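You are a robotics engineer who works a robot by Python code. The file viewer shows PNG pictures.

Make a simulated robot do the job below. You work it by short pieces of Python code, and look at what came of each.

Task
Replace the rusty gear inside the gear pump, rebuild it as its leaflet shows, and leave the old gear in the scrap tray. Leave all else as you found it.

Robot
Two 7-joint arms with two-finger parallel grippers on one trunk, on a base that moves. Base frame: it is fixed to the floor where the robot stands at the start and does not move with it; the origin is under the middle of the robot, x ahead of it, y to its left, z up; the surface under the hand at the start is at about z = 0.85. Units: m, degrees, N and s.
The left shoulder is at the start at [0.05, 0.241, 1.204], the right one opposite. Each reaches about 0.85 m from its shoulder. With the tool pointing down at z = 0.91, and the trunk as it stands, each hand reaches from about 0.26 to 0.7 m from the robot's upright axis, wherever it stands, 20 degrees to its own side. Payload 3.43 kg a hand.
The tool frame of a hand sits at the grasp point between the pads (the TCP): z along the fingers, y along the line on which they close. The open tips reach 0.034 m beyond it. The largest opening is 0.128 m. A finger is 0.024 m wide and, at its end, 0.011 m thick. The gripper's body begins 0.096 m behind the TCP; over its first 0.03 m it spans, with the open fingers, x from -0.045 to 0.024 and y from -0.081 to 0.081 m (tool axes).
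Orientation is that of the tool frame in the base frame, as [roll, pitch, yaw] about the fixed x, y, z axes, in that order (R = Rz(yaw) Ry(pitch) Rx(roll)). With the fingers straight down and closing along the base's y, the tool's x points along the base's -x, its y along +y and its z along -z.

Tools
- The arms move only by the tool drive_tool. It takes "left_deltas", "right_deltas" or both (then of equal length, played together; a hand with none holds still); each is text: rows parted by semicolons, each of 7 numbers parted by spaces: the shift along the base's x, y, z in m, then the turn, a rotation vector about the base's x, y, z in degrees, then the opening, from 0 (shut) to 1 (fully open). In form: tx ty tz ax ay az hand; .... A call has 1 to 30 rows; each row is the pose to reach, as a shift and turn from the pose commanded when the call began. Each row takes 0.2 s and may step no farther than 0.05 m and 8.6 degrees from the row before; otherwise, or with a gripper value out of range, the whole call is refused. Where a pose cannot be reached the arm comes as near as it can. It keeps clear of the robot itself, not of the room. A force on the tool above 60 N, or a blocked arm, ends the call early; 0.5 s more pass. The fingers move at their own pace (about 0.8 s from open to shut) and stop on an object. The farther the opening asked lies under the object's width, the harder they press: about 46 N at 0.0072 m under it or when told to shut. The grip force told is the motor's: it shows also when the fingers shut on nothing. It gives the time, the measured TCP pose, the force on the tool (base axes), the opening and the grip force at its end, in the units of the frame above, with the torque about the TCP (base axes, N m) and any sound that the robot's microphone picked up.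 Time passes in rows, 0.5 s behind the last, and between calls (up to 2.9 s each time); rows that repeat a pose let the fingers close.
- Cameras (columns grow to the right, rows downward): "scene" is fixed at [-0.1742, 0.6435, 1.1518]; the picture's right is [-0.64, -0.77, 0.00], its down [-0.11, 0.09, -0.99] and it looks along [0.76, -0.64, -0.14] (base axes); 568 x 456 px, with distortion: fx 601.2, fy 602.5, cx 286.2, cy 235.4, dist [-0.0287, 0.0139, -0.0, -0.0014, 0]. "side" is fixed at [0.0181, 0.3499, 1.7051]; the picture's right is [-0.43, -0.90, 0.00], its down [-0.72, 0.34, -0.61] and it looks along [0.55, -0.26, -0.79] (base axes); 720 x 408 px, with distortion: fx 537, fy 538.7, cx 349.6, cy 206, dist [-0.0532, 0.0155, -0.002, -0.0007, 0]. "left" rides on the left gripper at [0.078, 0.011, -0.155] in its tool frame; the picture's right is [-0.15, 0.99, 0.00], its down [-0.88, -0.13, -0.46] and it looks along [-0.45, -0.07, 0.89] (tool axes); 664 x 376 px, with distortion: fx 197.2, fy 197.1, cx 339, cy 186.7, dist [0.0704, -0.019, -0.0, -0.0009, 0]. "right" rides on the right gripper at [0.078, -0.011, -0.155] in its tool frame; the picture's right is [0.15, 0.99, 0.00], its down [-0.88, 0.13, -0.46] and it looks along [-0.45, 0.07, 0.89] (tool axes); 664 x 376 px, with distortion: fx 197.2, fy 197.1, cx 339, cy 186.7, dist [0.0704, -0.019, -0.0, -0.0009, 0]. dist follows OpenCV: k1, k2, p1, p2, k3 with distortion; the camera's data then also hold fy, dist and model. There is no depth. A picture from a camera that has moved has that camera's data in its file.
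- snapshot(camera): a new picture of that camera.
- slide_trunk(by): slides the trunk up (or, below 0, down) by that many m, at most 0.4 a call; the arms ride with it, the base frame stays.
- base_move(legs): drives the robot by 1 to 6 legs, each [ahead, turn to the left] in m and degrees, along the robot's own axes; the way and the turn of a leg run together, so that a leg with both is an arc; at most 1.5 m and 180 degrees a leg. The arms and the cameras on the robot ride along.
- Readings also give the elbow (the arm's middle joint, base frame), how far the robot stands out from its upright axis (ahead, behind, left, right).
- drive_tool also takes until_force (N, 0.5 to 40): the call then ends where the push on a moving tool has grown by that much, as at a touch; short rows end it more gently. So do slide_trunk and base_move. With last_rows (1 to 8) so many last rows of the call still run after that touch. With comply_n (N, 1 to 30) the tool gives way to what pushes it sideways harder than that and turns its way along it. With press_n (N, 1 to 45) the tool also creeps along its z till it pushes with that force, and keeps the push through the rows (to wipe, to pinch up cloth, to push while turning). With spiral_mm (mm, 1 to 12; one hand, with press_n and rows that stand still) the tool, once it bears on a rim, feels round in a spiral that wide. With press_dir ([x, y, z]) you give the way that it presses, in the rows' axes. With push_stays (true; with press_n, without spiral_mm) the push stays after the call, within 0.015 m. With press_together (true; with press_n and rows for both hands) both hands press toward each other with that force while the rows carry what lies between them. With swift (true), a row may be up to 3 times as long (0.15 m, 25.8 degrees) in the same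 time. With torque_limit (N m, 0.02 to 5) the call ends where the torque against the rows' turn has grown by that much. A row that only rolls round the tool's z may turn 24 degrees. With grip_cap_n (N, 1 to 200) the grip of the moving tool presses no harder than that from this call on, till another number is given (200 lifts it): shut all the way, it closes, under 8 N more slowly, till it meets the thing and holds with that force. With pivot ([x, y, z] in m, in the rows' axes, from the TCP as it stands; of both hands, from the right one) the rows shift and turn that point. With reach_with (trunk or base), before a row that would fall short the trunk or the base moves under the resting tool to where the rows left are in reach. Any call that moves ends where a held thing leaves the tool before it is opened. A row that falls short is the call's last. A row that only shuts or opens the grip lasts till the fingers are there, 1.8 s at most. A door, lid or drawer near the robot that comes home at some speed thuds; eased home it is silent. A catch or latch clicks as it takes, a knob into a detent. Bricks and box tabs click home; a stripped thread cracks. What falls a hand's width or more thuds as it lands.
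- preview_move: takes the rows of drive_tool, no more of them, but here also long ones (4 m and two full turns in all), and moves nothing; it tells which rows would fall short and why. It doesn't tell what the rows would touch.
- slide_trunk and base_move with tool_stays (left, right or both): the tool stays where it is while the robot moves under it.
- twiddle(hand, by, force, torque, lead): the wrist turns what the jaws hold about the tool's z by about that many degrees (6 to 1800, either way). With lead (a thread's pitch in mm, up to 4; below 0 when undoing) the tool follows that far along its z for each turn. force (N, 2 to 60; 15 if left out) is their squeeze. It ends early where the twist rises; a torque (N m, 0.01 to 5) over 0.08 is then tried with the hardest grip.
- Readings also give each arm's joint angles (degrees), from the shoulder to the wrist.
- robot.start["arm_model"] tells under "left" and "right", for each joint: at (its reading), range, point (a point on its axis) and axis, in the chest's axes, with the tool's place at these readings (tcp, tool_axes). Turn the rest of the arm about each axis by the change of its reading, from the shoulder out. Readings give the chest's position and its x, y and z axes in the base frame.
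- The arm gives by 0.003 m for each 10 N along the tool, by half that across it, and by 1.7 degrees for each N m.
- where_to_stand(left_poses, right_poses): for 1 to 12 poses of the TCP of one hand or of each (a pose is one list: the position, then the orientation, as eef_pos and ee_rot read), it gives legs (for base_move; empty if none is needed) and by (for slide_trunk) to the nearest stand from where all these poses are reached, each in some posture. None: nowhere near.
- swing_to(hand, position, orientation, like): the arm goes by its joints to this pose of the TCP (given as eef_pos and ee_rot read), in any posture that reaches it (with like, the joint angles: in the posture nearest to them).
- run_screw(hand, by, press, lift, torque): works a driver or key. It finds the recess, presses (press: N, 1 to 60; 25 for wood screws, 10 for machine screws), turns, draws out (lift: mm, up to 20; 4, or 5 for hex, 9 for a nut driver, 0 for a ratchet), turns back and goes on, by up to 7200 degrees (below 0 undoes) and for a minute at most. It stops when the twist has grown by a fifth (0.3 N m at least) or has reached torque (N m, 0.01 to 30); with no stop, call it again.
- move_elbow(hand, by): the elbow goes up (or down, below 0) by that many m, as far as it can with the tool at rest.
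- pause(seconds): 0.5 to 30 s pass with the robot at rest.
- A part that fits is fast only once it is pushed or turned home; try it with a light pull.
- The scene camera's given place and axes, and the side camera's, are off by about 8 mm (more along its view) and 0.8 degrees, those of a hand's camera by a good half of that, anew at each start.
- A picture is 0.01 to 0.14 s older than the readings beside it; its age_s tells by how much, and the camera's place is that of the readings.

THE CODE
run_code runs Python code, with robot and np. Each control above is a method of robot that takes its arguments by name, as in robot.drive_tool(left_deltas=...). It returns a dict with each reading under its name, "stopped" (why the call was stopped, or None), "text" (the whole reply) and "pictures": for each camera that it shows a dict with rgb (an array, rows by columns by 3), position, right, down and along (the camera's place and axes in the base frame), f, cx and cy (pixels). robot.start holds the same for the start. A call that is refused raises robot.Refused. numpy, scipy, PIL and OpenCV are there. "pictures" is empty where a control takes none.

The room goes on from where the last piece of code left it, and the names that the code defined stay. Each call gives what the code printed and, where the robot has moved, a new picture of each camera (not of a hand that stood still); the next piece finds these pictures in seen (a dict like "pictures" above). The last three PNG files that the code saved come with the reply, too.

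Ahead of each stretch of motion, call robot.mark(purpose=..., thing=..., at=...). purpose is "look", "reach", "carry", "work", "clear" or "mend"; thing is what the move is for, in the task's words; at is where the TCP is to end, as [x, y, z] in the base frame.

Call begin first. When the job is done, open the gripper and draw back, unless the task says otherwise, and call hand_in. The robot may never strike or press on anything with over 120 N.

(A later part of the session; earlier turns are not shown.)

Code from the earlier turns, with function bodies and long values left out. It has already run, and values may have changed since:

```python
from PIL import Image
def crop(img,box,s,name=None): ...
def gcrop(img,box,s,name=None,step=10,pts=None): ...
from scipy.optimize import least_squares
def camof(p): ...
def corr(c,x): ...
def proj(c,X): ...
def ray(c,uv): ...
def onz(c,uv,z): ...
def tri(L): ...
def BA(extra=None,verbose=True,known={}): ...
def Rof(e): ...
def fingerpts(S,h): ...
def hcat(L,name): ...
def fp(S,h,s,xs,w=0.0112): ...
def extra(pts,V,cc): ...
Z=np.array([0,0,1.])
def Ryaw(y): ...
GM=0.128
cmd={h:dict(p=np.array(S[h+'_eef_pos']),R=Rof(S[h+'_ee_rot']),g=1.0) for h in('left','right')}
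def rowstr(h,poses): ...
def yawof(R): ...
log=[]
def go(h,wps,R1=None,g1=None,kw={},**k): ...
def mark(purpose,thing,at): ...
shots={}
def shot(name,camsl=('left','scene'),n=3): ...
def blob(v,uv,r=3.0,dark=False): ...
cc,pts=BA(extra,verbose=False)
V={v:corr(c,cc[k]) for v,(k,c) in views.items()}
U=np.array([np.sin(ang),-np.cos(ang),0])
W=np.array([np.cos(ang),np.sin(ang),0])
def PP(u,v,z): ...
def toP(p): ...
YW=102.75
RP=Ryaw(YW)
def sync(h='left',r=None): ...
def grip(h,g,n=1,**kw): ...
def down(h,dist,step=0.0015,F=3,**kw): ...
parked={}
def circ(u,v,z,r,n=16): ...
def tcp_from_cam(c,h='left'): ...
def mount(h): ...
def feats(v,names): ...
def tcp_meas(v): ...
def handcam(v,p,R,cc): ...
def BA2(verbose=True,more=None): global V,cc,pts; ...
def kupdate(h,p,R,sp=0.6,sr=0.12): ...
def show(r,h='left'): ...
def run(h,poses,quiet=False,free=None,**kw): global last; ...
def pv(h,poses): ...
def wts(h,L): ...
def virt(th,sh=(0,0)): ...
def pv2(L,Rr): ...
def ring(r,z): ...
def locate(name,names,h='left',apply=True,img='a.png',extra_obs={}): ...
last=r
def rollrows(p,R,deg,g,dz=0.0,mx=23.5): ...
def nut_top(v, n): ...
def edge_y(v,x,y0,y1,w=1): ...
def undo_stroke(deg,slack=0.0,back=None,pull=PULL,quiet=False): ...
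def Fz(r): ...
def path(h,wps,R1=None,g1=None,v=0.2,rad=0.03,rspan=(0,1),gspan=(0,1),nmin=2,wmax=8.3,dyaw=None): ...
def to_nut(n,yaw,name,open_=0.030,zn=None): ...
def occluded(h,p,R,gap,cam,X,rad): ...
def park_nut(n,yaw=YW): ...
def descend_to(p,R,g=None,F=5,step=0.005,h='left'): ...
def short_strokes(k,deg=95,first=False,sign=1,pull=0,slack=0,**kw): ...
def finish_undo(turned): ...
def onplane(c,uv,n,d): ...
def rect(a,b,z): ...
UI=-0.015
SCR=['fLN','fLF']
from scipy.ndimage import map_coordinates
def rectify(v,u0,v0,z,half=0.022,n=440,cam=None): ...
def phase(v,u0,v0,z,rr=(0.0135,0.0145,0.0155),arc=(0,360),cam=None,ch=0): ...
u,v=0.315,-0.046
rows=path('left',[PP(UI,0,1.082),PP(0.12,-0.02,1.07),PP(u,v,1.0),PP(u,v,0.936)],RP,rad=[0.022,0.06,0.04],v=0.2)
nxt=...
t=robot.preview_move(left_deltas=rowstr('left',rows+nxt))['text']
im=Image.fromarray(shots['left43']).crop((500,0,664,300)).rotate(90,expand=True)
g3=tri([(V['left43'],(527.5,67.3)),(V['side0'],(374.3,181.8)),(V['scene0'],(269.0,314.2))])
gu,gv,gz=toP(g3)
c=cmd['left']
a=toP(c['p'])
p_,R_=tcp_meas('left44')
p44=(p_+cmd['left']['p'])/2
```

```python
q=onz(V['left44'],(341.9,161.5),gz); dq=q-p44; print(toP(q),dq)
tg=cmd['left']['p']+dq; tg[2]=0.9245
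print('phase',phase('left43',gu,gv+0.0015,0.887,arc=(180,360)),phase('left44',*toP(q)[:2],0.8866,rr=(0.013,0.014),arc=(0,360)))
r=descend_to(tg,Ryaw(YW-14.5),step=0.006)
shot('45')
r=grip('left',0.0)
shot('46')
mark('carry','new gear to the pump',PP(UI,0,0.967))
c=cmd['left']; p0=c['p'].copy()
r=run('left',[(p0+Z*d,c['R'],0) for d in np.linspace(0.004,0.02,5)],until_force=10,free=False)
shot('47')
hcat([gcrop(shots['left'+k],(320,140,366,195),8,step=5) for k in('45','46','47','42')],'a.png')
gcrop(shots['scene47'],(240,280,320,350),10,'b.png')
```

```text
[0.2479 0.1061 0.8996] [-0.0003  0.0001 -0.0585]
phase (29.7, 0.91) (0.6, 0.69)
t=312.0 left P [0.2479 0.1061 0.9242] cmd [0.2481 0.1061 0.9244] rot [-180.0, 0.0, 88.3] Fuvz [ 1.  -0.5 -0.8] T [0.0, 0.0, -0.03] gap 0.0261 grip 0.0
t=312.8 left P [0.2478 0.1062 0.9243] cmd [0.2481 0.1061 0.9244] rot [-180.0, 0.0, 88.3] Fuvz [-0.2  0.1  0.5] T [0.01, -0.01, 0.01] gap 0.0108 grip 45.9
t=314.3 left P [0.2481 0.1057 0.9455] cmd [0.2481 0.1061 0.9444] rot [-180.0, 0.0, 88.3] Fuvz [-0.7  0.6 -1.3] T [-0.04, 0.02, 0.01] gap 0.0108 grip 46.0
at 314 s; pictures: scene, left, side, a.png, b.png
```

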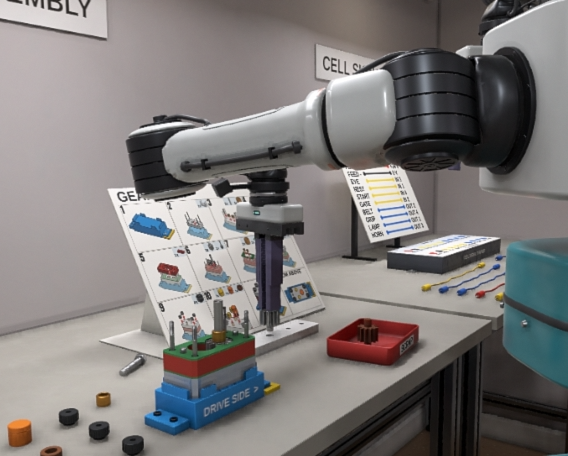

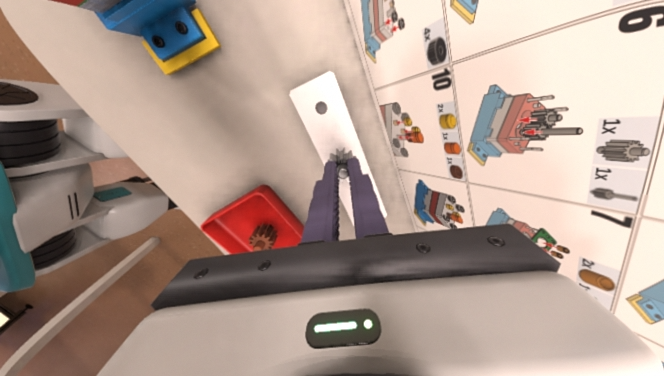

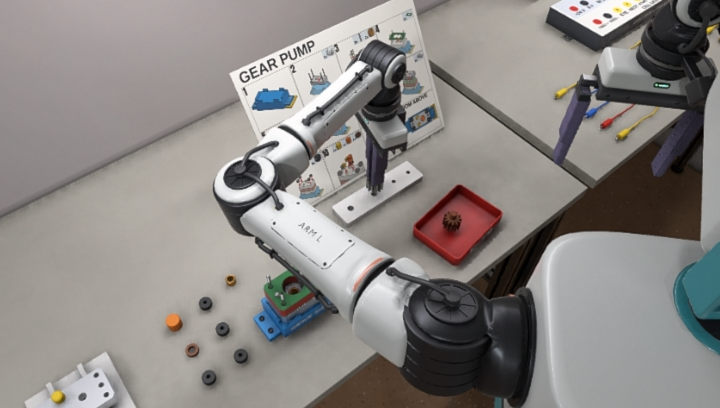

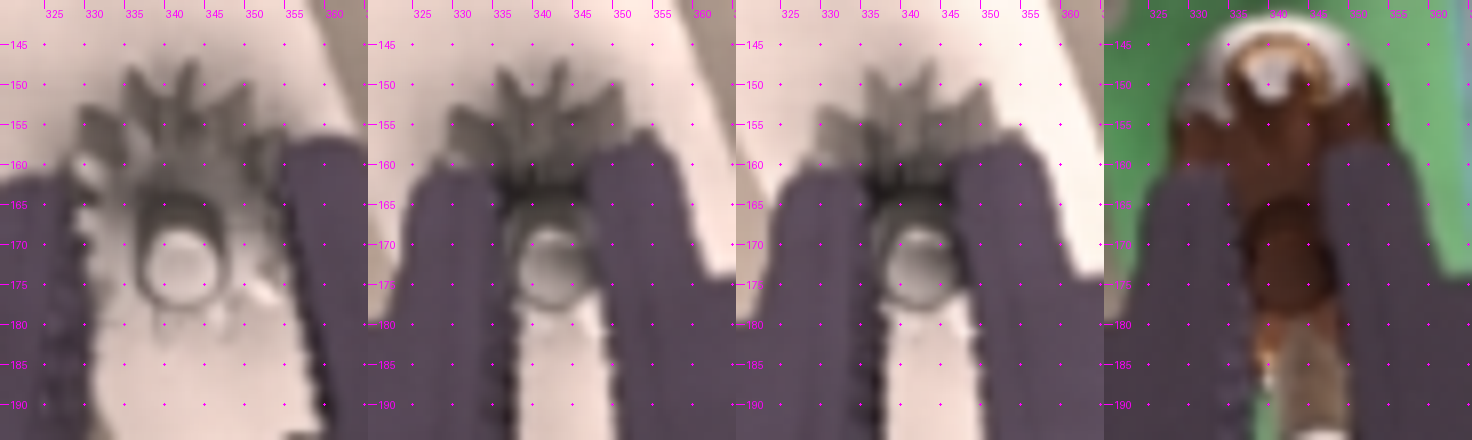

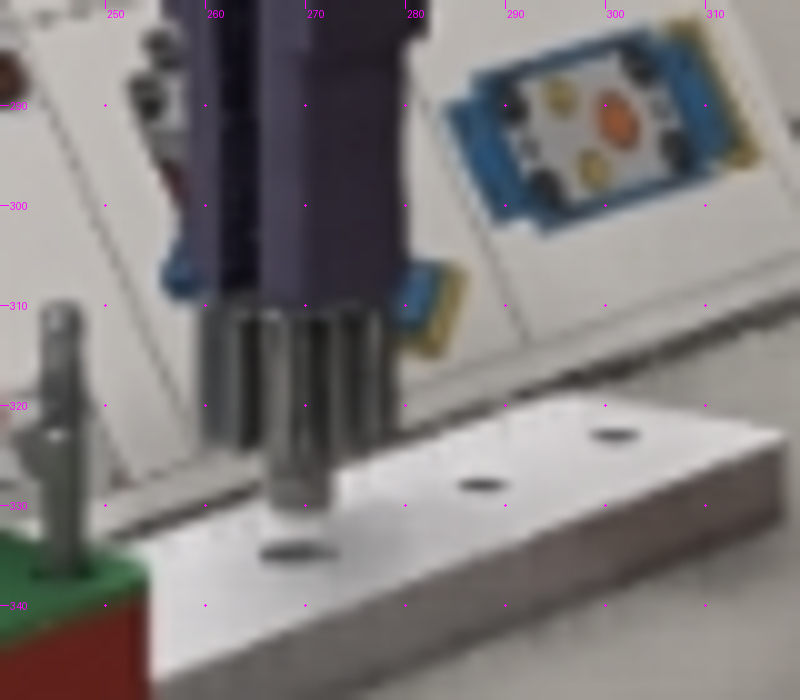

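```python
c=cmd['left']; a=toP(c['p'])
r=go('left',[PP(a[0],a[1],1.0),PP(0.11,0.04,1.078),PP(UI,0,1.082),PP(UI,0,1.012)],RP,rad=[0.03,0.05,0.022],rspan=(0.15,0.7))
shot('48',('scene','side'))
F=locate('48',SCR+['sB'],img=None)
hcat([gcrop(shots['left'+k],(305,85,380,205),8,step=5) for k in('48','42')],'a.png')
hcat([gcrop(shots['scene'+k],(170,295,240,360),10,step=5) for k in('48','42')],'b.png')
```

```text
t=317.4 left P [-0.0149 -0.0005  1.012 ] cmd [-0.015  -0.0002  1.012 ] rot [-180.0, -0.1, 102.7] Fuvz [-0.3 -0.2 -1.8] T [-0.01, 0.04, 0.0] gap 0.0108 grip 46.0
loc [-0.015   0.0003  1.0129] tip [-0.0151  0.0002  0.9789] [-179.91   -0.18  102.71] vs read [-0.3  0.1  0.2] vs cmd [0.4 0.2 0.9] {'fLN': 0.2, 'fLF': 0.26, 'sB': 0.29}
at 317 s; pictures: scene, left, side, a.png, b.png
```

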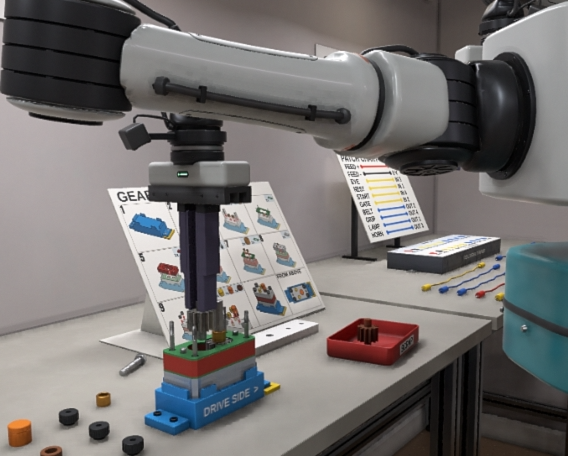

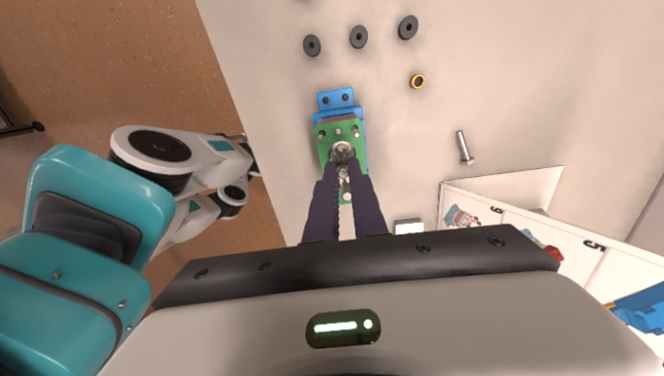

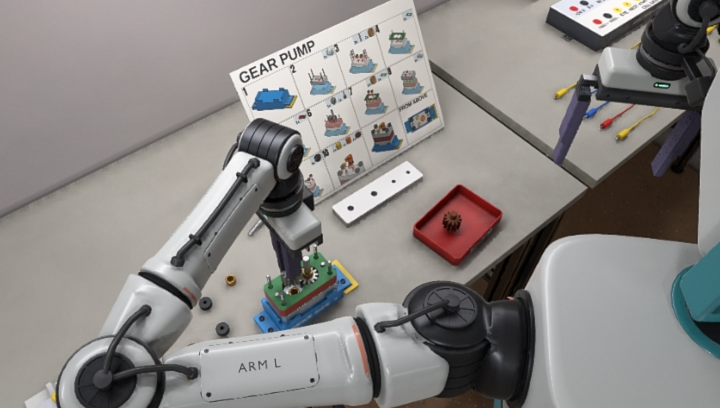

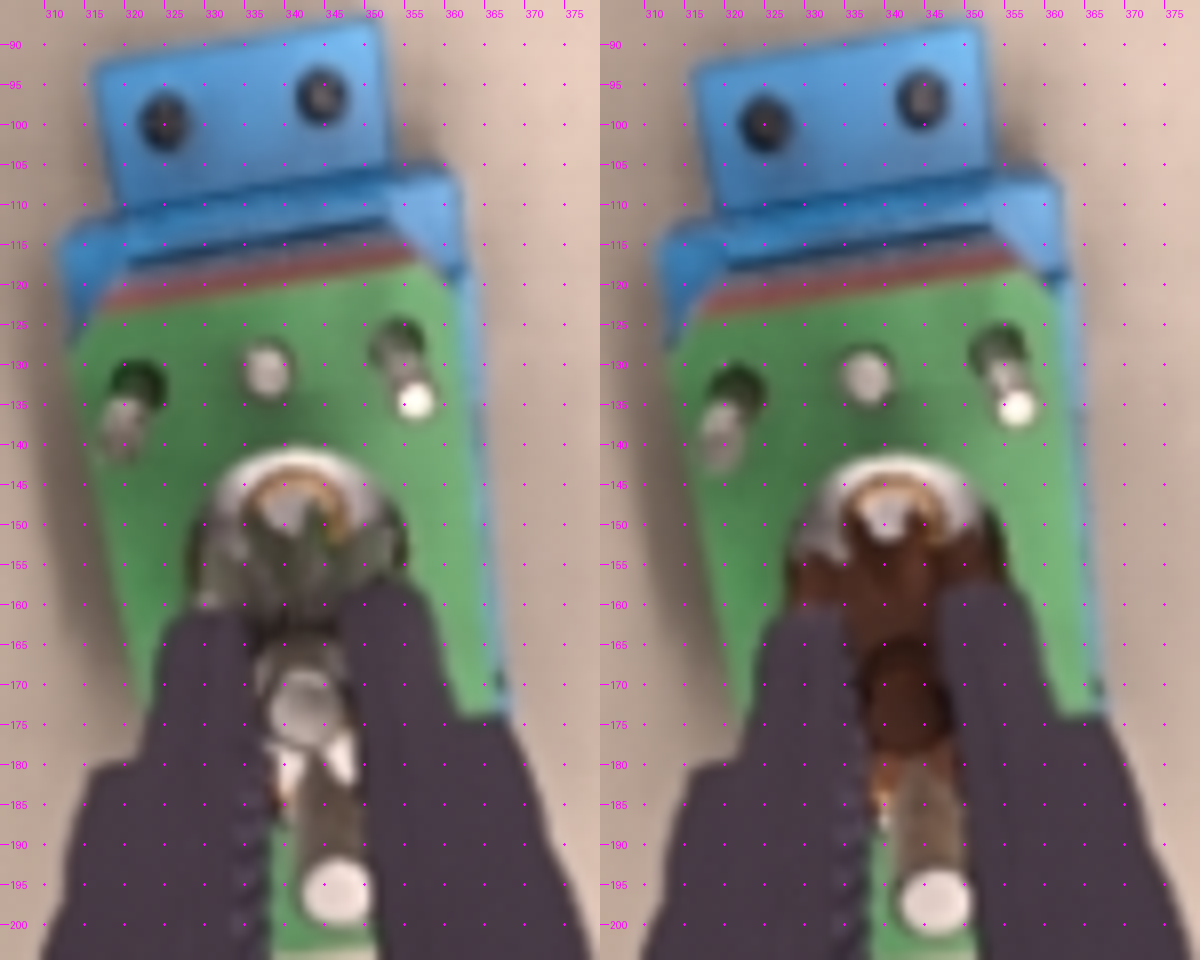

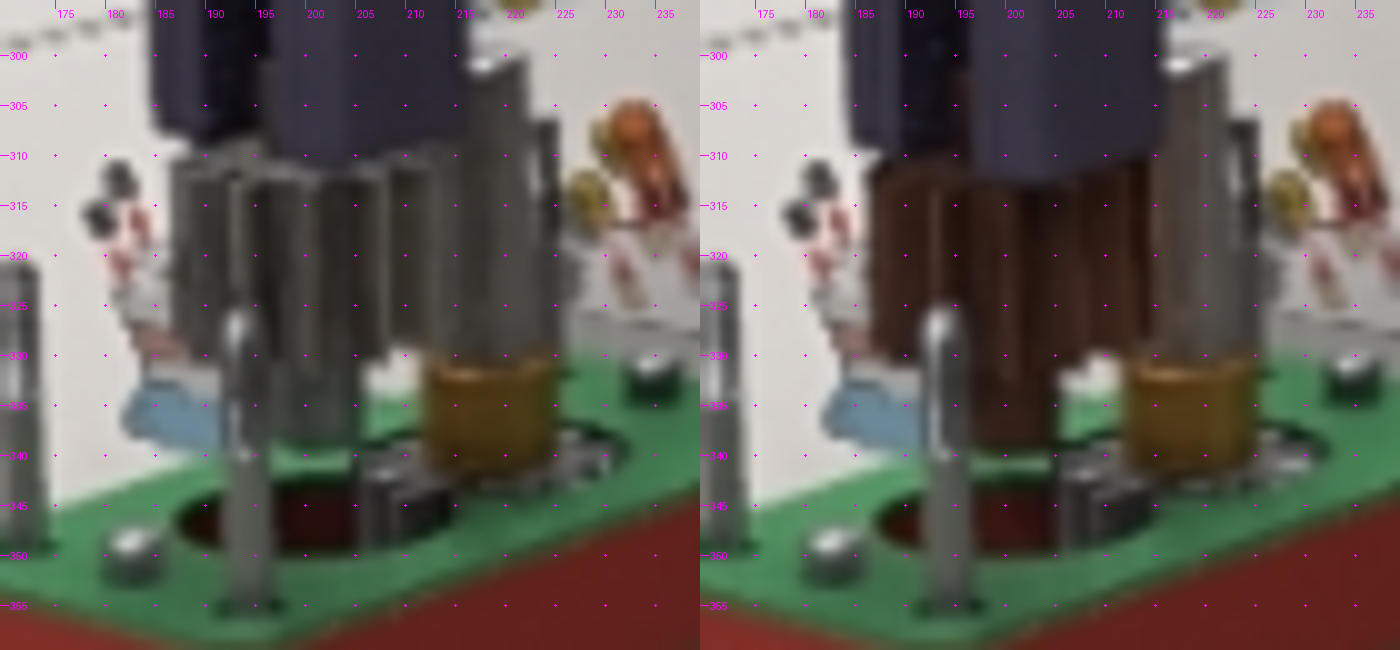

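```python
mark('work','set the new gear into the housing',PP(UI,0,0.968))
c=cmd['left']; p0=c['p'].copy(); tg=PP(UI,0,0)
zs=list(np.linspace(p0[2]-0.005,0.997,3))+list(np.arange(0.9945,0.965,-0.0022))
r=run('left',[(tg+Z*z,RP,0) for z in zs],until_force=7,free=False)
shot('49')
hcat([gcrop(shots['left'+k],(305,125,380,205),8,step=5) for k in('49','41')],'a.png')
hcat([gcrop(shots['scene'+k],(170,300,240,360),10,step=5) for k in('49','40')],'b.png')
```

```text
t=321.2 left P [-0.0157 -0.0004  0.9677] cmd [-0.015   0.      0.9659] rot [179.6, 0.2, 102.8] Fuvz [-0.9  0.  -0.7] T [0.02, 0.01, -0.02] gap 0.0108 grip 46.0
Traceback (most recent call last):
  File "code59", line 8, in <module>
    hcat([gcrop(shots['scene'+k],(170,300,240,360),10,step=5) for k in('49','40')],'b.png')
                ~~~~~^^^^^^^^^^^
KeyError: 'scene40'
at 321 s; pictures: scene, left, side, a.png
```

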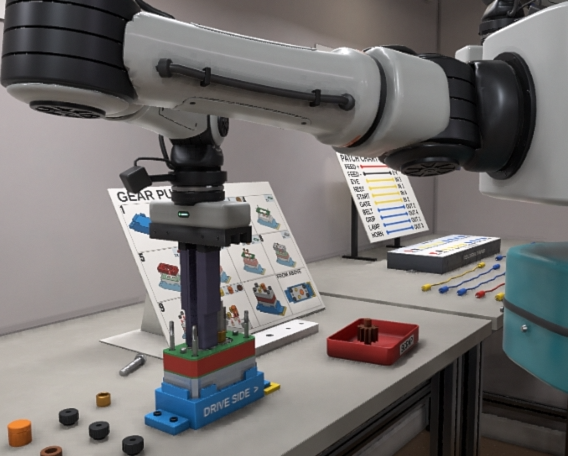

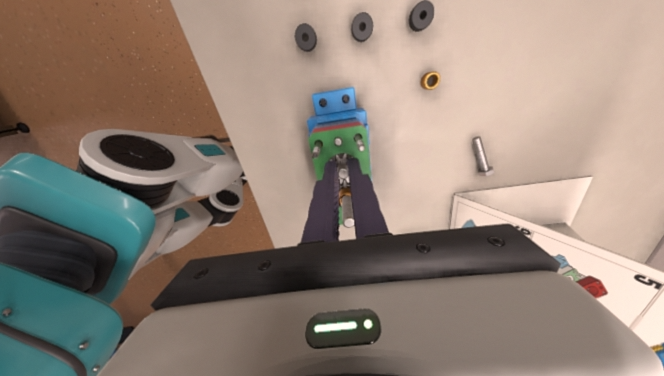

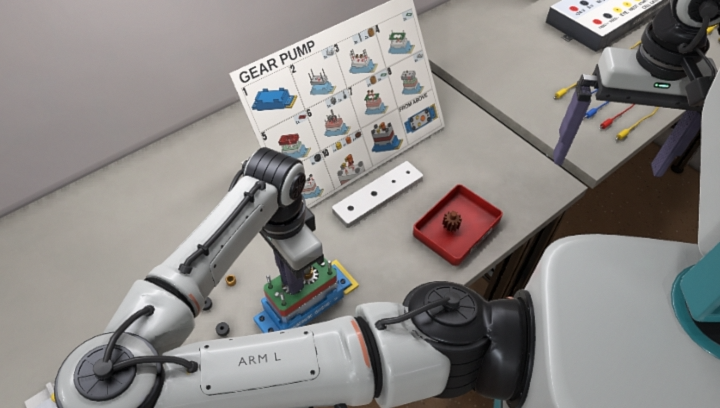

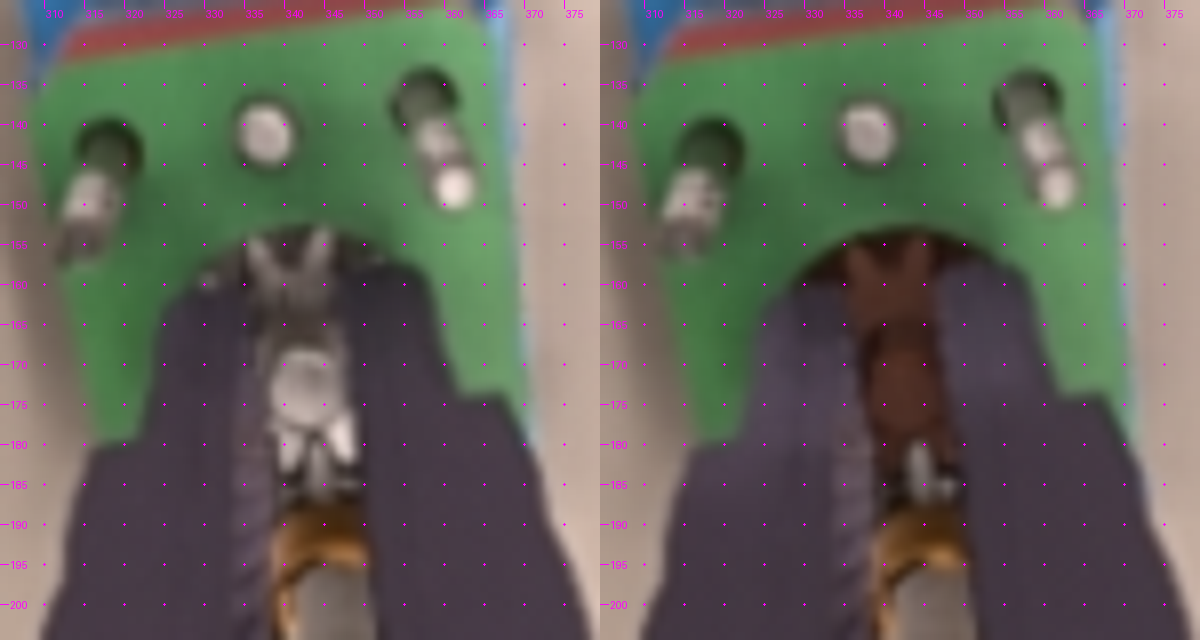

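```python
r=down('left',0.003,step=0.001,F=5)
shot('50')
mark('clear','new gear',PP(UI,0,1.02))
grip('left',0.025/GM,quiet=True)
bp,bR=parked['bush']; a=toP(bp)
mark('reach','bush on the bench',bp)
r=go('left',[PP(UI,0,1.03),PP(a[0],a[1],1.02),PP(a[0],a[1],0.915)],RP,0.028/GM,rad=[0.022,0.05],gspan=(0.3,0.8))
shot('51',('left','scene','side'))
hcat([gcrop(shots['scene'+k],(170,315,240,365),10,step=5) for k in('51','39')],'a.png')
hcat([gcrop(shots['side'+k],(270,255,330,305),10,step=5) for k in('51','39')],'b.png')
p_,R_=tcp_meas('left51'); p51=(p_+cmd['left']['p'])/2; V['left51']=handcam('left51',p51,R_,cc)
gcrop(shots['left51'],(315,135,375,195),12,'c.png',step=5,pts=proj(V['left51'],circ(a[0],a[1],0.8635,0.0088,8)))
```

```text
t=322.4 left P [-0.0157 -0.0004  0.9676] cmd [-0.015   0.      0.9659] rot [179.6, 0.1, 102.8] Fuvz [ 1.3 -1.3  1. ] T [0.04, 0.02, -0.04] gap 0.0108 grip 46.5
   STOP: stopped in row 3 (left hand): the force on the tool changed by as much as was asked; the commanded pose now lies on the row's line, as far along as the tool got
t=325.7 left P [-0.0806  0.1151  0.9169] cmd [-0.0802  0.1151  0.9162] rot [-180.0, 0.2, 102.6] Fuvz [-1.  -0.3  0. ] T [0.0, -0.01, -0.02] gap 0.028 grip 0.0
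at 326 s; pictures: scene, left, side, a.png, b.png, c.png
```

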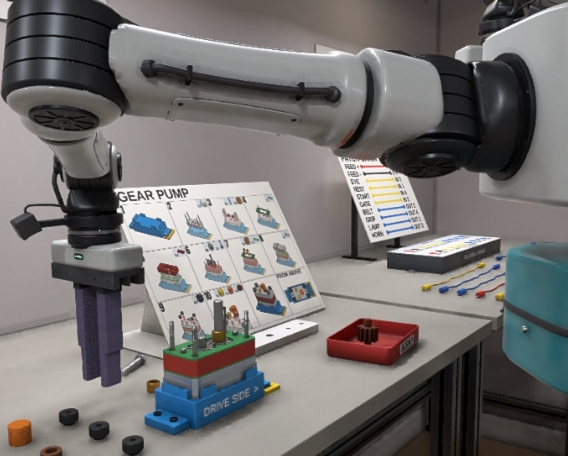

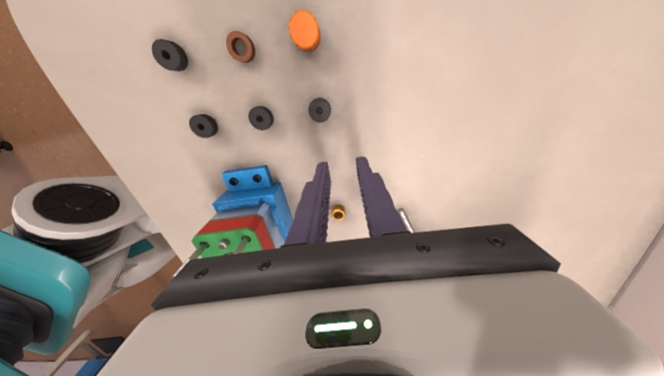

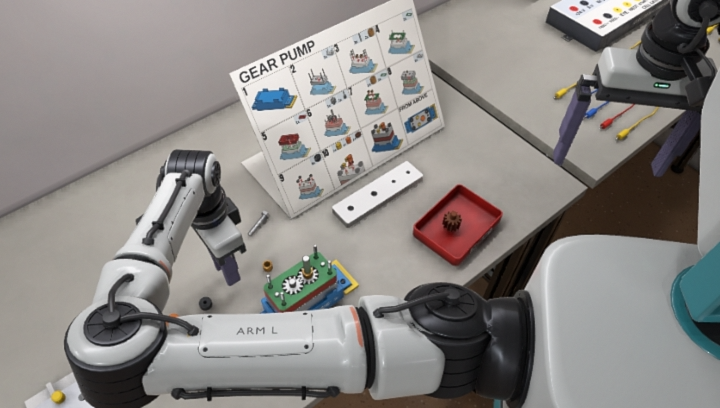

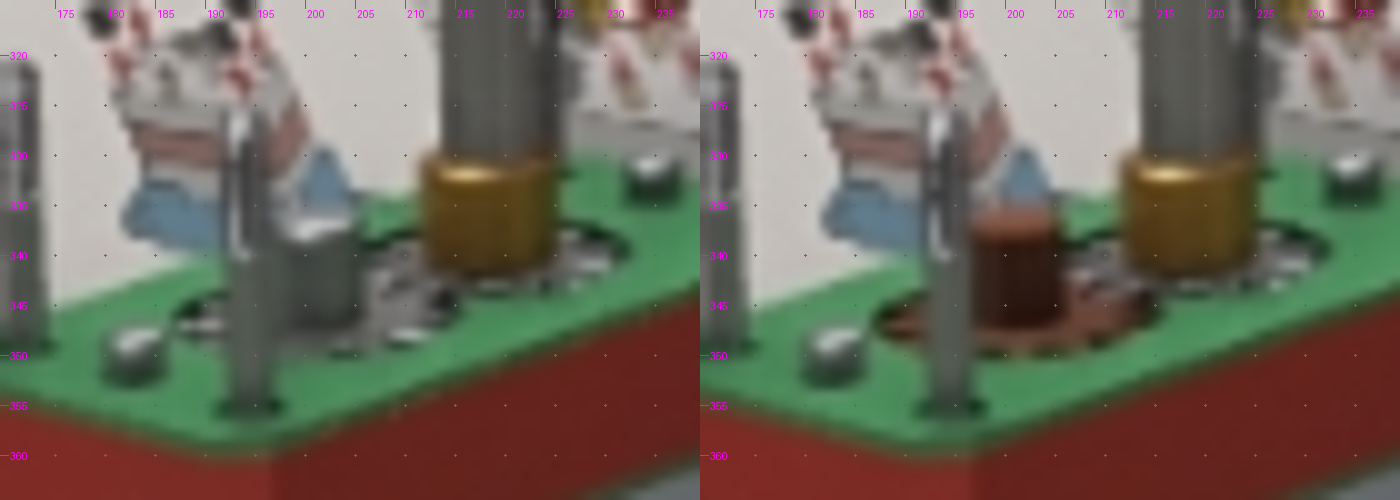

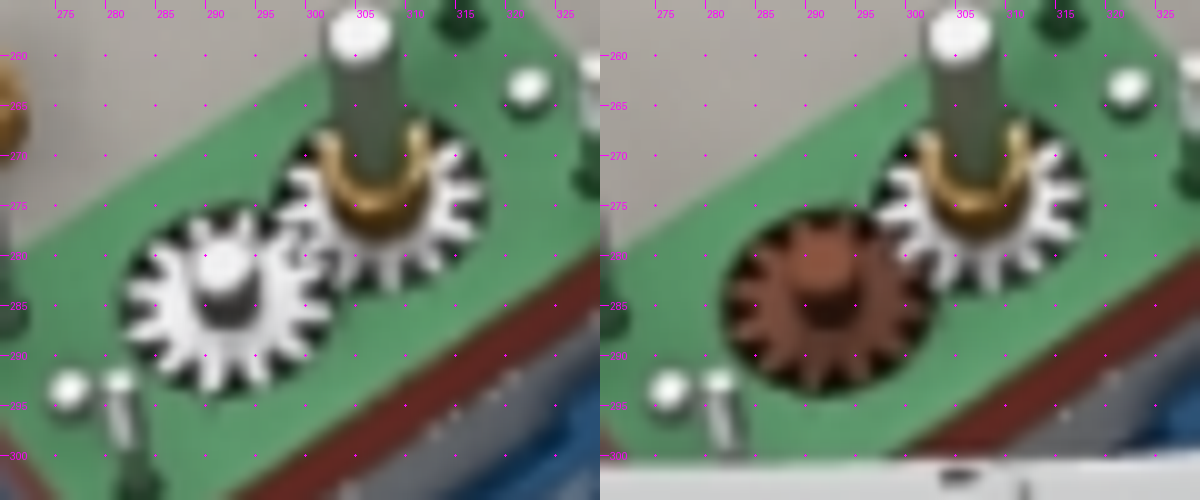

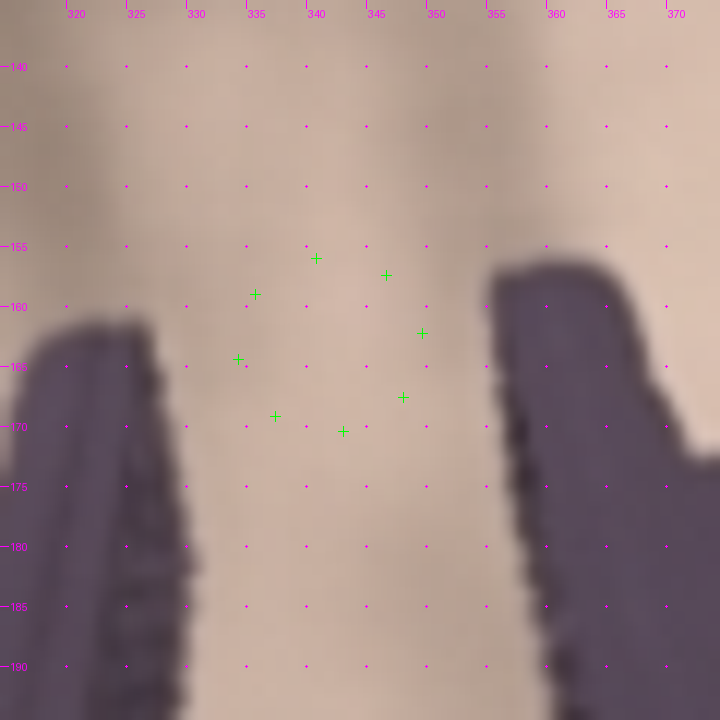

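```python
print([ (l['clock'],l.get('heard')) for l in log[-6:]])
hcat([gcrop(shots['scene'+k],(0,340,200,456),3.7,step=20) for k in('50','51')],'a.png')
gcrop(shots['left51'],(320,195,360,230),18,'b.png',step=5)
hcat([gcrop(shots['side51'],(250,250,285,282),16,step=5),gcrop(shots['scene51'],(138,370,173,402),16,step=5)],'c.png')
```

```text
[(314.3, None), (317.4, None), (321.2, None), (322.4, None), (323.1, None), (325.7, None)]
at 326 s; pictures: a.png, b.png, c.png
```

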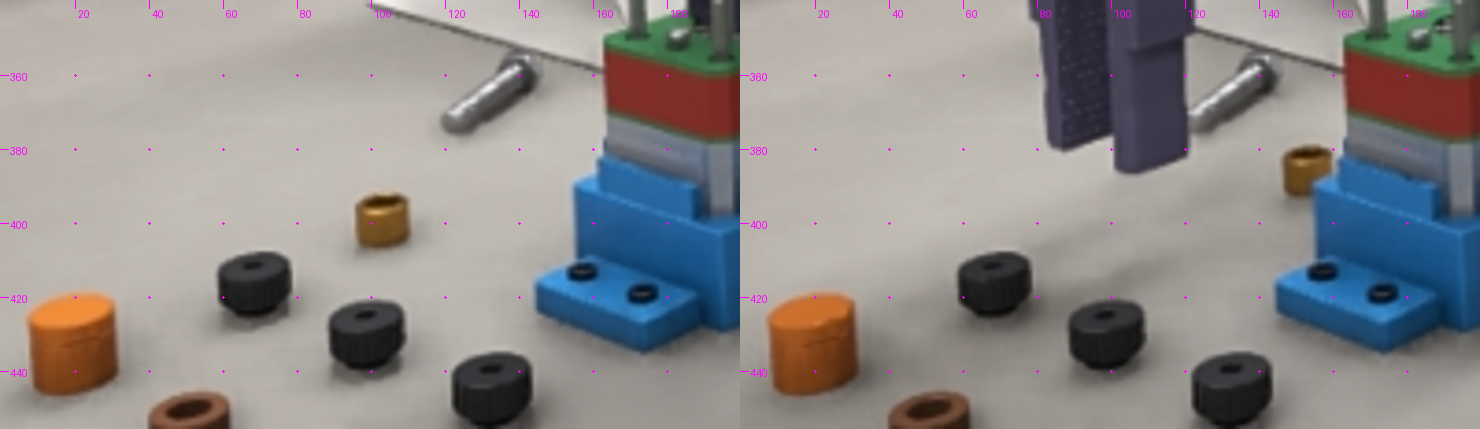

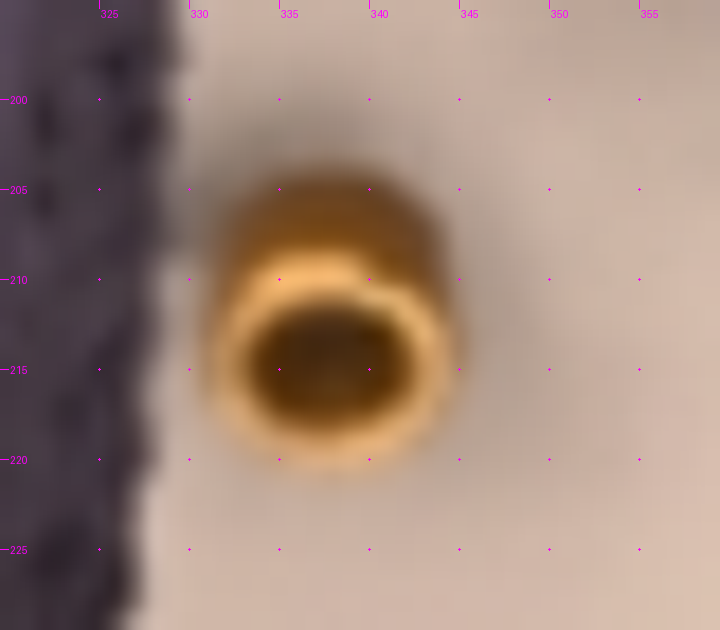

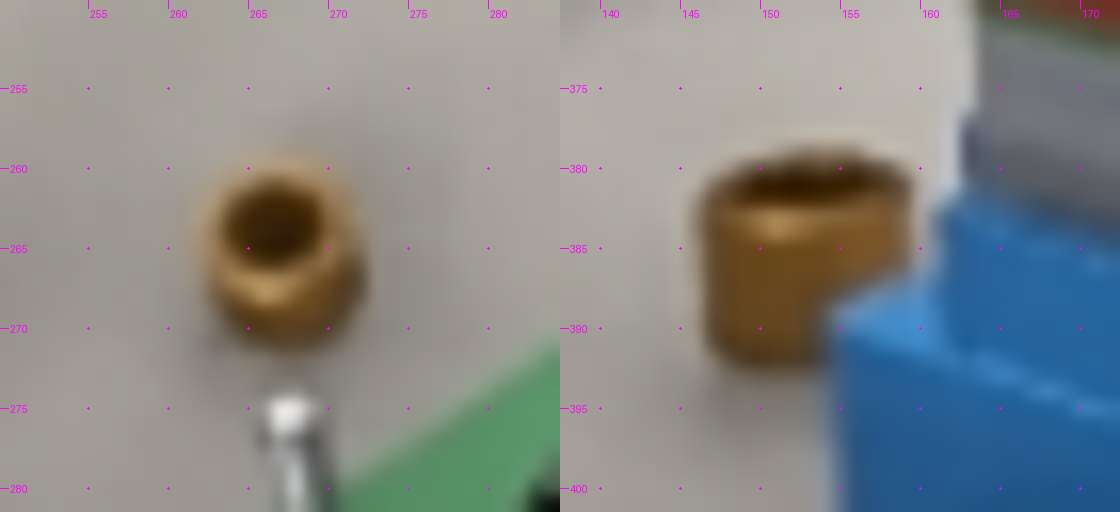

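```python
b3=tri([(V['left51'],(337.9,214.8)),(V['side0'],(266.6,263.6)),(V['scene0'],(152.7,380.9))]); print(toP(b3))
print(toP(onz(V['left51'],(337.9,214.8),b3[2])),toP(onz(V['side0'],(266.6,263.6),b3[2])))
print('bolt ends',toP(onz(V['scene0'],(123,372.5),0.855)),toP(onz(V['scene0'],(141,358),0.857)))
```

```text
[-0.0103  0.0997  0.8623]
[-0.0095  0.0994  0.8623] [-0.0106  0.0999  0.8623]
bolt ends [-0.0027  0.1745  0.855 ] [0.051  0.2003 0.857 ]
at 326 s; pictures: none, as the robot has not moved
```

```python
bu,bv=-0.010,0.0996
mark('reach','bush on the bench (found shifted)',PP(bu,bv,0.8875))
r=go('left',[PP(bu,bv,0.910)],RP,v=0.12)
shot('52')
p_,R_=tcp_meas('left52'); p52=(p_+cmd['left']['p'])/2; V['left52']=handcam('left52',p52,R_,cc)
def ringfit(v,X,r,sign=-1,arc=(0,360),w=0.002,ch=None,cam=None):
    """centre of a horizontal circle of radius r near X from its edge; sign -1: darker outside"""
    cam=cam or V[v]; g=shots[v].astype(float); g=g.mean(2) if ch is None else g@np.array(ch,float)
    X=X.copy(); th=np.radians(np.arange(arc[0],arc[1],8.0)); rs=np.linspace(r-w,r+w,41)
    for it in range(4):
        E=[]
        for t in th:
            d=U*np.cos(t)+W*np.sin(t); q=proj(cam,X+rs[:,None]*d); pr=np.gradient(map_coordinates(g,[q[:,1],q[:,0]],order=3))*sign
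            k=np.argmax(pr)
            if 0<k<40: E.append((np.cos(t),np.sin(t),rs[k],pr[k]))
        E=np.array(E); wt=np.clip(E[:,3]/np.median(E[:,3]),0,1)
        s=least_squares(lambda x:wt*(E[:,2]-x[2]-x[0]*E[:,0]-x[1]*E[:,1])/0.0002,[0,0,r],x_scale=0.001,loss='cauchy')
        X=X+U*s.x[0]+W*s.x[1]
    return X,s.x[2],np.median(np.abs(s.fun))*0.2
X,rr,e=ringfit('left52',PP(bu,bv,0.8635),0.0063,sign=1); print(toP(X),rr,e)
gcrop(shots['left52'],(315,135,375,195),12,'c.png',step=5,pts=proj(V['left52'],circ(*toP(X),rr,8)))
```

```text
t=327.1 left P [-0.0101  0.0995  0.9089] cmd [-0.01    0.0996  0.9095] rot [179.9, 0.0, 103.0] Fuvz [0.6 0.3 1. ] T [-0.01, 0.03, 0.01] gap 0.028 grip 0.0
[-0.0116  0.0995  0.8635] 0.006189075585676989 0.05004557631095913
at 327 s; pictures: scene, left, side, c.png
```

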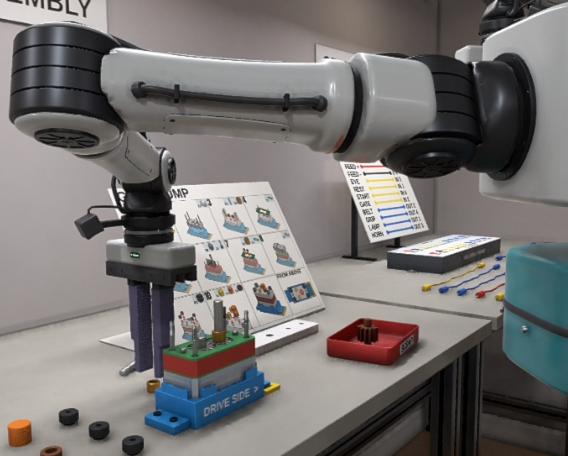

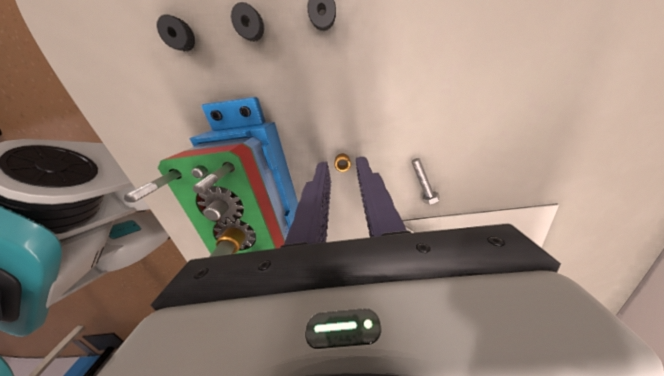

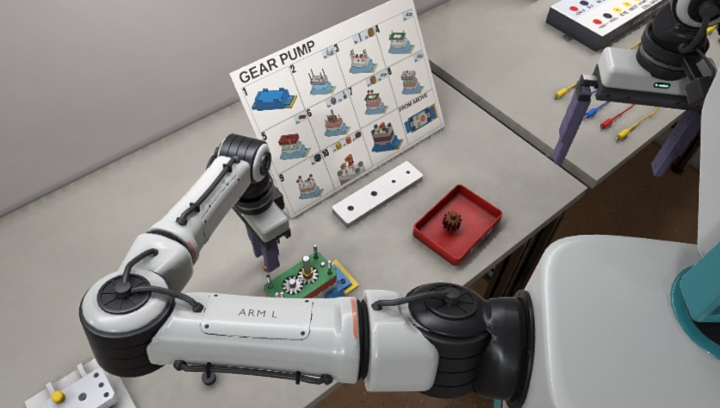

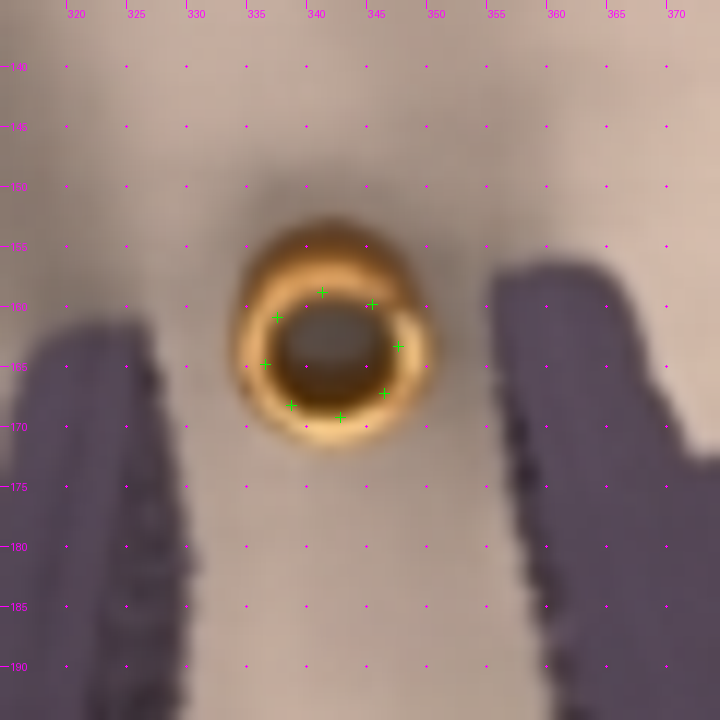

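```python
tg=cmd['left']['p']+(PP(-0.0111,0.0995,0)-p52); tg[2]=0.8878
r=descend_to(tg,RP,step=0.005)
r=grip('left',0.0,grip_cap_n=30)
shot('53')
def inhand(v,r,zt,sign=1,**k):
    # circle centre in tool axes, for a given depth zt along the tool's z
    R=RP; p=PP(0,0,1.0); cam=handcam(v,p,R,cc); X,rr,e=ringfit(v,p+R[:,2]*zt,r,sign=sign,cam=cam,**k)
    return ((X-p)@R*1000).round(2),round(rr*1000,2),round(e,2)
for v_ in('left36','left37','left38','left39','left53'): print(v_,inhand(v_,0.0063,0.0245),inhand(v_,0.0088,0.0245,sign=-1,arc=(-60,60),w=0.0015))
mark('carry','bush onto the new gear',PP(UI,0,0.968))
a=toP(cmd['left']['p'])
r=go('left',[PP(a[0],a[1],1.025),PP(UI,0,1.025),PP(UI,0,0.989)],RP,rad=[0.04,0.022])
shot('54',('scene',))
F=locate('54',SCR+['sB'],img=None)
print(inhand('left54',0.0063,0.0245))
hcat([gcrop(shots['left'+k],(310,125,380,205),7,step=5) for k in('53','54','38')],'a.png')
hcat([gcrop(shots['scene'+k],(170,300,240,360),10,step=5) for k in('54','38')],'b.png')
```

```text
t=328.5 left P [-0.0113  0.0991  0.8873] cmd [-0.0111  0.0995  0.8876] rot [-180.0, -0.1, 102.9] Fuvz [ 0.   0.1 -0.3] T [-0.03, -0.01, 0.0] gap 0.028 grip 0.2
t=329.7 left P [-0.0117  0.1004  0.8863] cmd [-0.0111  0.0995  0.8876] rot [-180.0, -0.1, 102.9] Fuvz [ 0.  -0.1 -0.2] T [0.02, -0.01, 0.03] gap 0.0171 grip 27.1
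left36 (array([-0.67,  0.11, 24.5 ]), np.float64(6.34), np.float64(0.09)) (array([ 0.3 ,  0.47, 24.5 ]), np.float64(9.46), np.float64(0.08))
left37 (array([-0.8 , -0.21, 24.5 ]), np.float64(6.24), np.float64(0.07)) (array([-0.44, -0.17, 24.5 ]), np.float64(8.8), np.float64(0.12))
left38 (array([-0.85, -0.14, 24.5 ]), np.float64(6.33), np.float64(0.09)) (array([-0.53, -0.13, 24.5 ]), np.float64(8.78), np.float64(0.08))
left39 (array([-0.91, -0.18, 24.5 ]), np.float64(6.22), np.float64(0.1)) (array([-1.08, -0.07, 24.5 ]), np.float64(8.13), np.float64(0.11))
left53 (array([-0.47, -0.15, 24.5 ]), np.float64(6.27), np.float64(0.05)) (array([-0.1 , -0.08, 24.5 ]), np.float64(8.61), np.float64(0.06))
t=332.0 left P [-0.0158  0.0001  0.9896] cmd [-0.0153  0.      0.9892] rot [179.8, 0.1, 102.8] Fuvz [ 0.1  0.1 -0.6] T [-0.02, 0.02, 0.0] gap 0.0171 grip 27.5
loc [-0.0158 -0.0002  0.9899] tip [-0.0158 -0.0001  0.9559] [179.88   0.07 102.83] vs read [-0.7  0.1  0.1] vs cmd [-0.4  0.5  0.7] {'fLN': 0.22, 'fLF': 0.09, 'sB': 0.01}
(array([-0.52, -0.16, 24.5 ]), np.float64(6.27), np.float64(0.08))
at 332 s; pictures: scene, left, side, a.png, b.png
```

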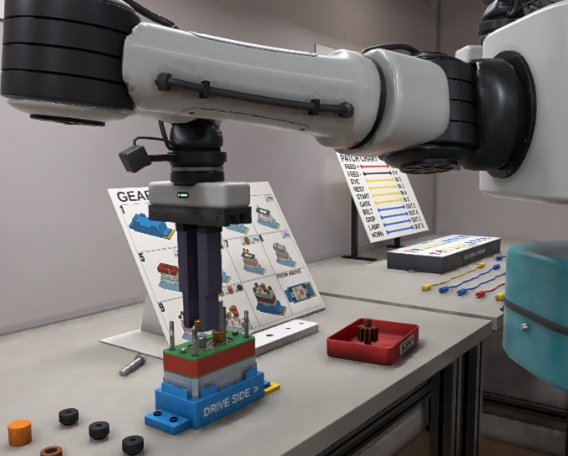

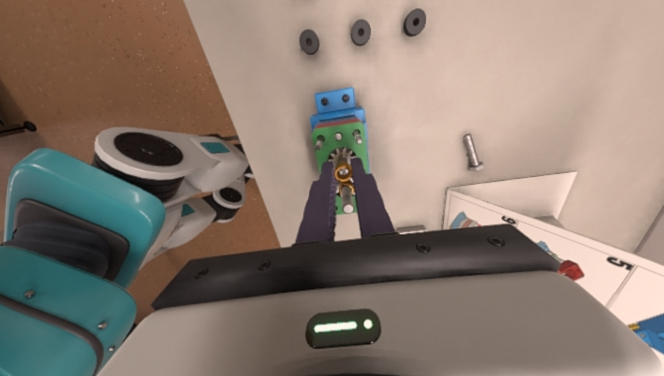

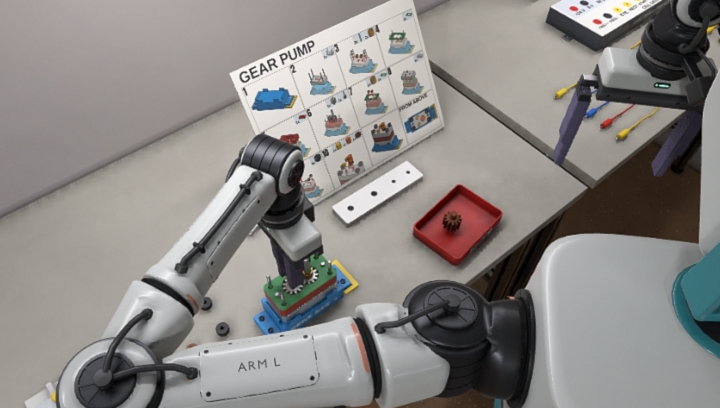

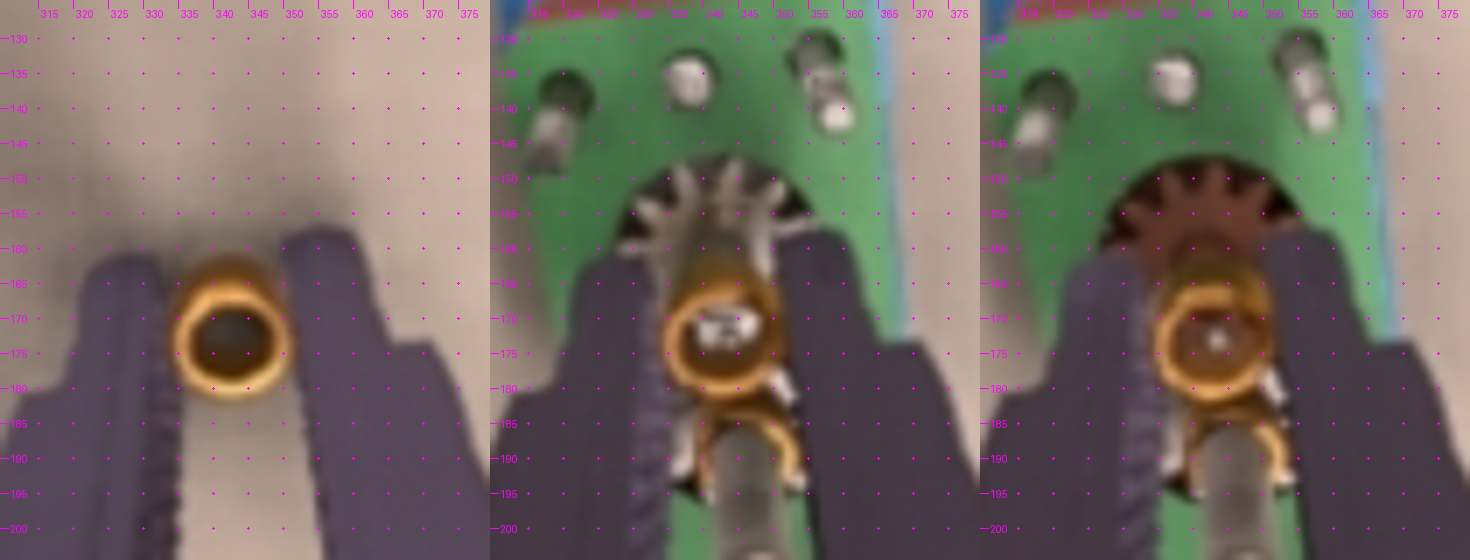

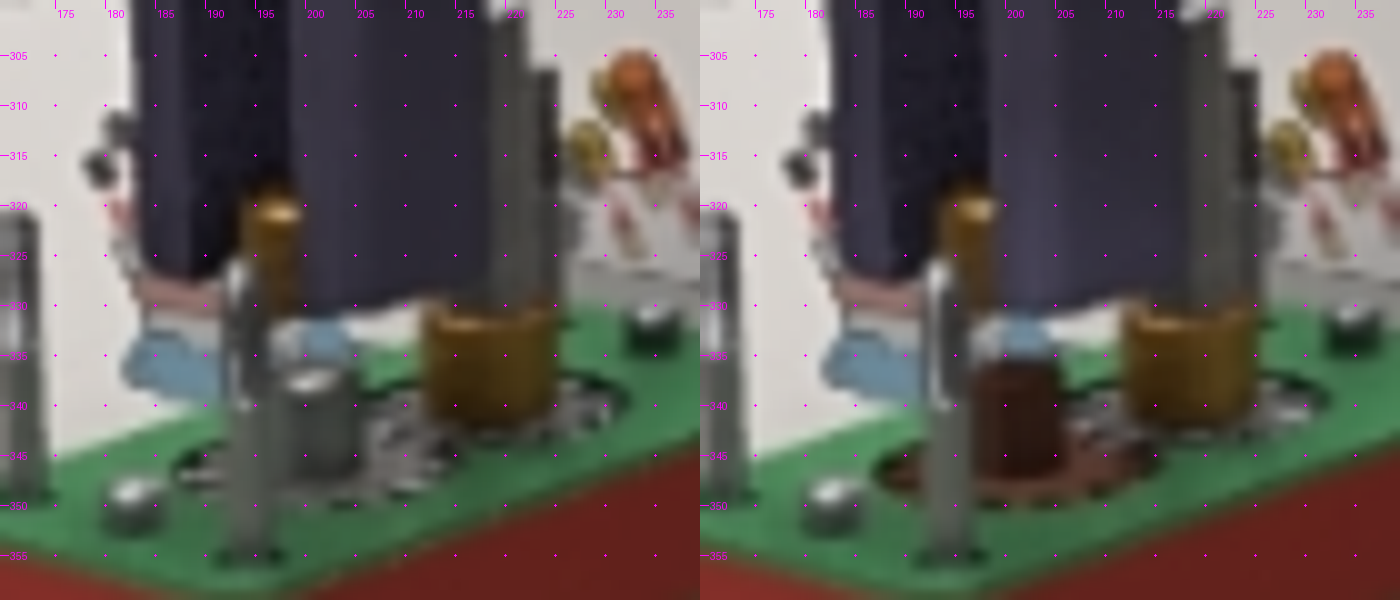

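```python
mark('work','push the bush onto the new gear',PP(UI,0,0.968))
tg=PP(-0.0153,0.0001,0)
zs=[0.986]+list(np.arange(0.9835,0.9635,-0.0018))
r=run('left',[(tg+Z*z,RP,0) for z in zs],until_force=7,free=False)
shot('55')
hcat([gcrop(shots['left'+k],(310,125,380,205),7,step=5) for k in('55','37')],'a.png')
hcat([gcrop(shots['scene'+k],(170,300,240,360),10,step=5) for k in('55','37')],'b.png')
```

```text
t=335.1 left P [-0.015  -0.0013  0.9682] cmd [-0.0153  0.0001  0.9682] rot [179.8, 0.1, 102.8] Fuvz [-0.4 -0.5  1. ] T [0.01, 0.01, -0.01] gap 0.0171 grip 26.9
   STOP: stopped in row 13 (left hand): the force on the tool changed by as much as was asked; the commanded pose now lies on the row's line, as far along as the tool got
at 335 s; pictures: scene, left, side, a.png, b.png
```

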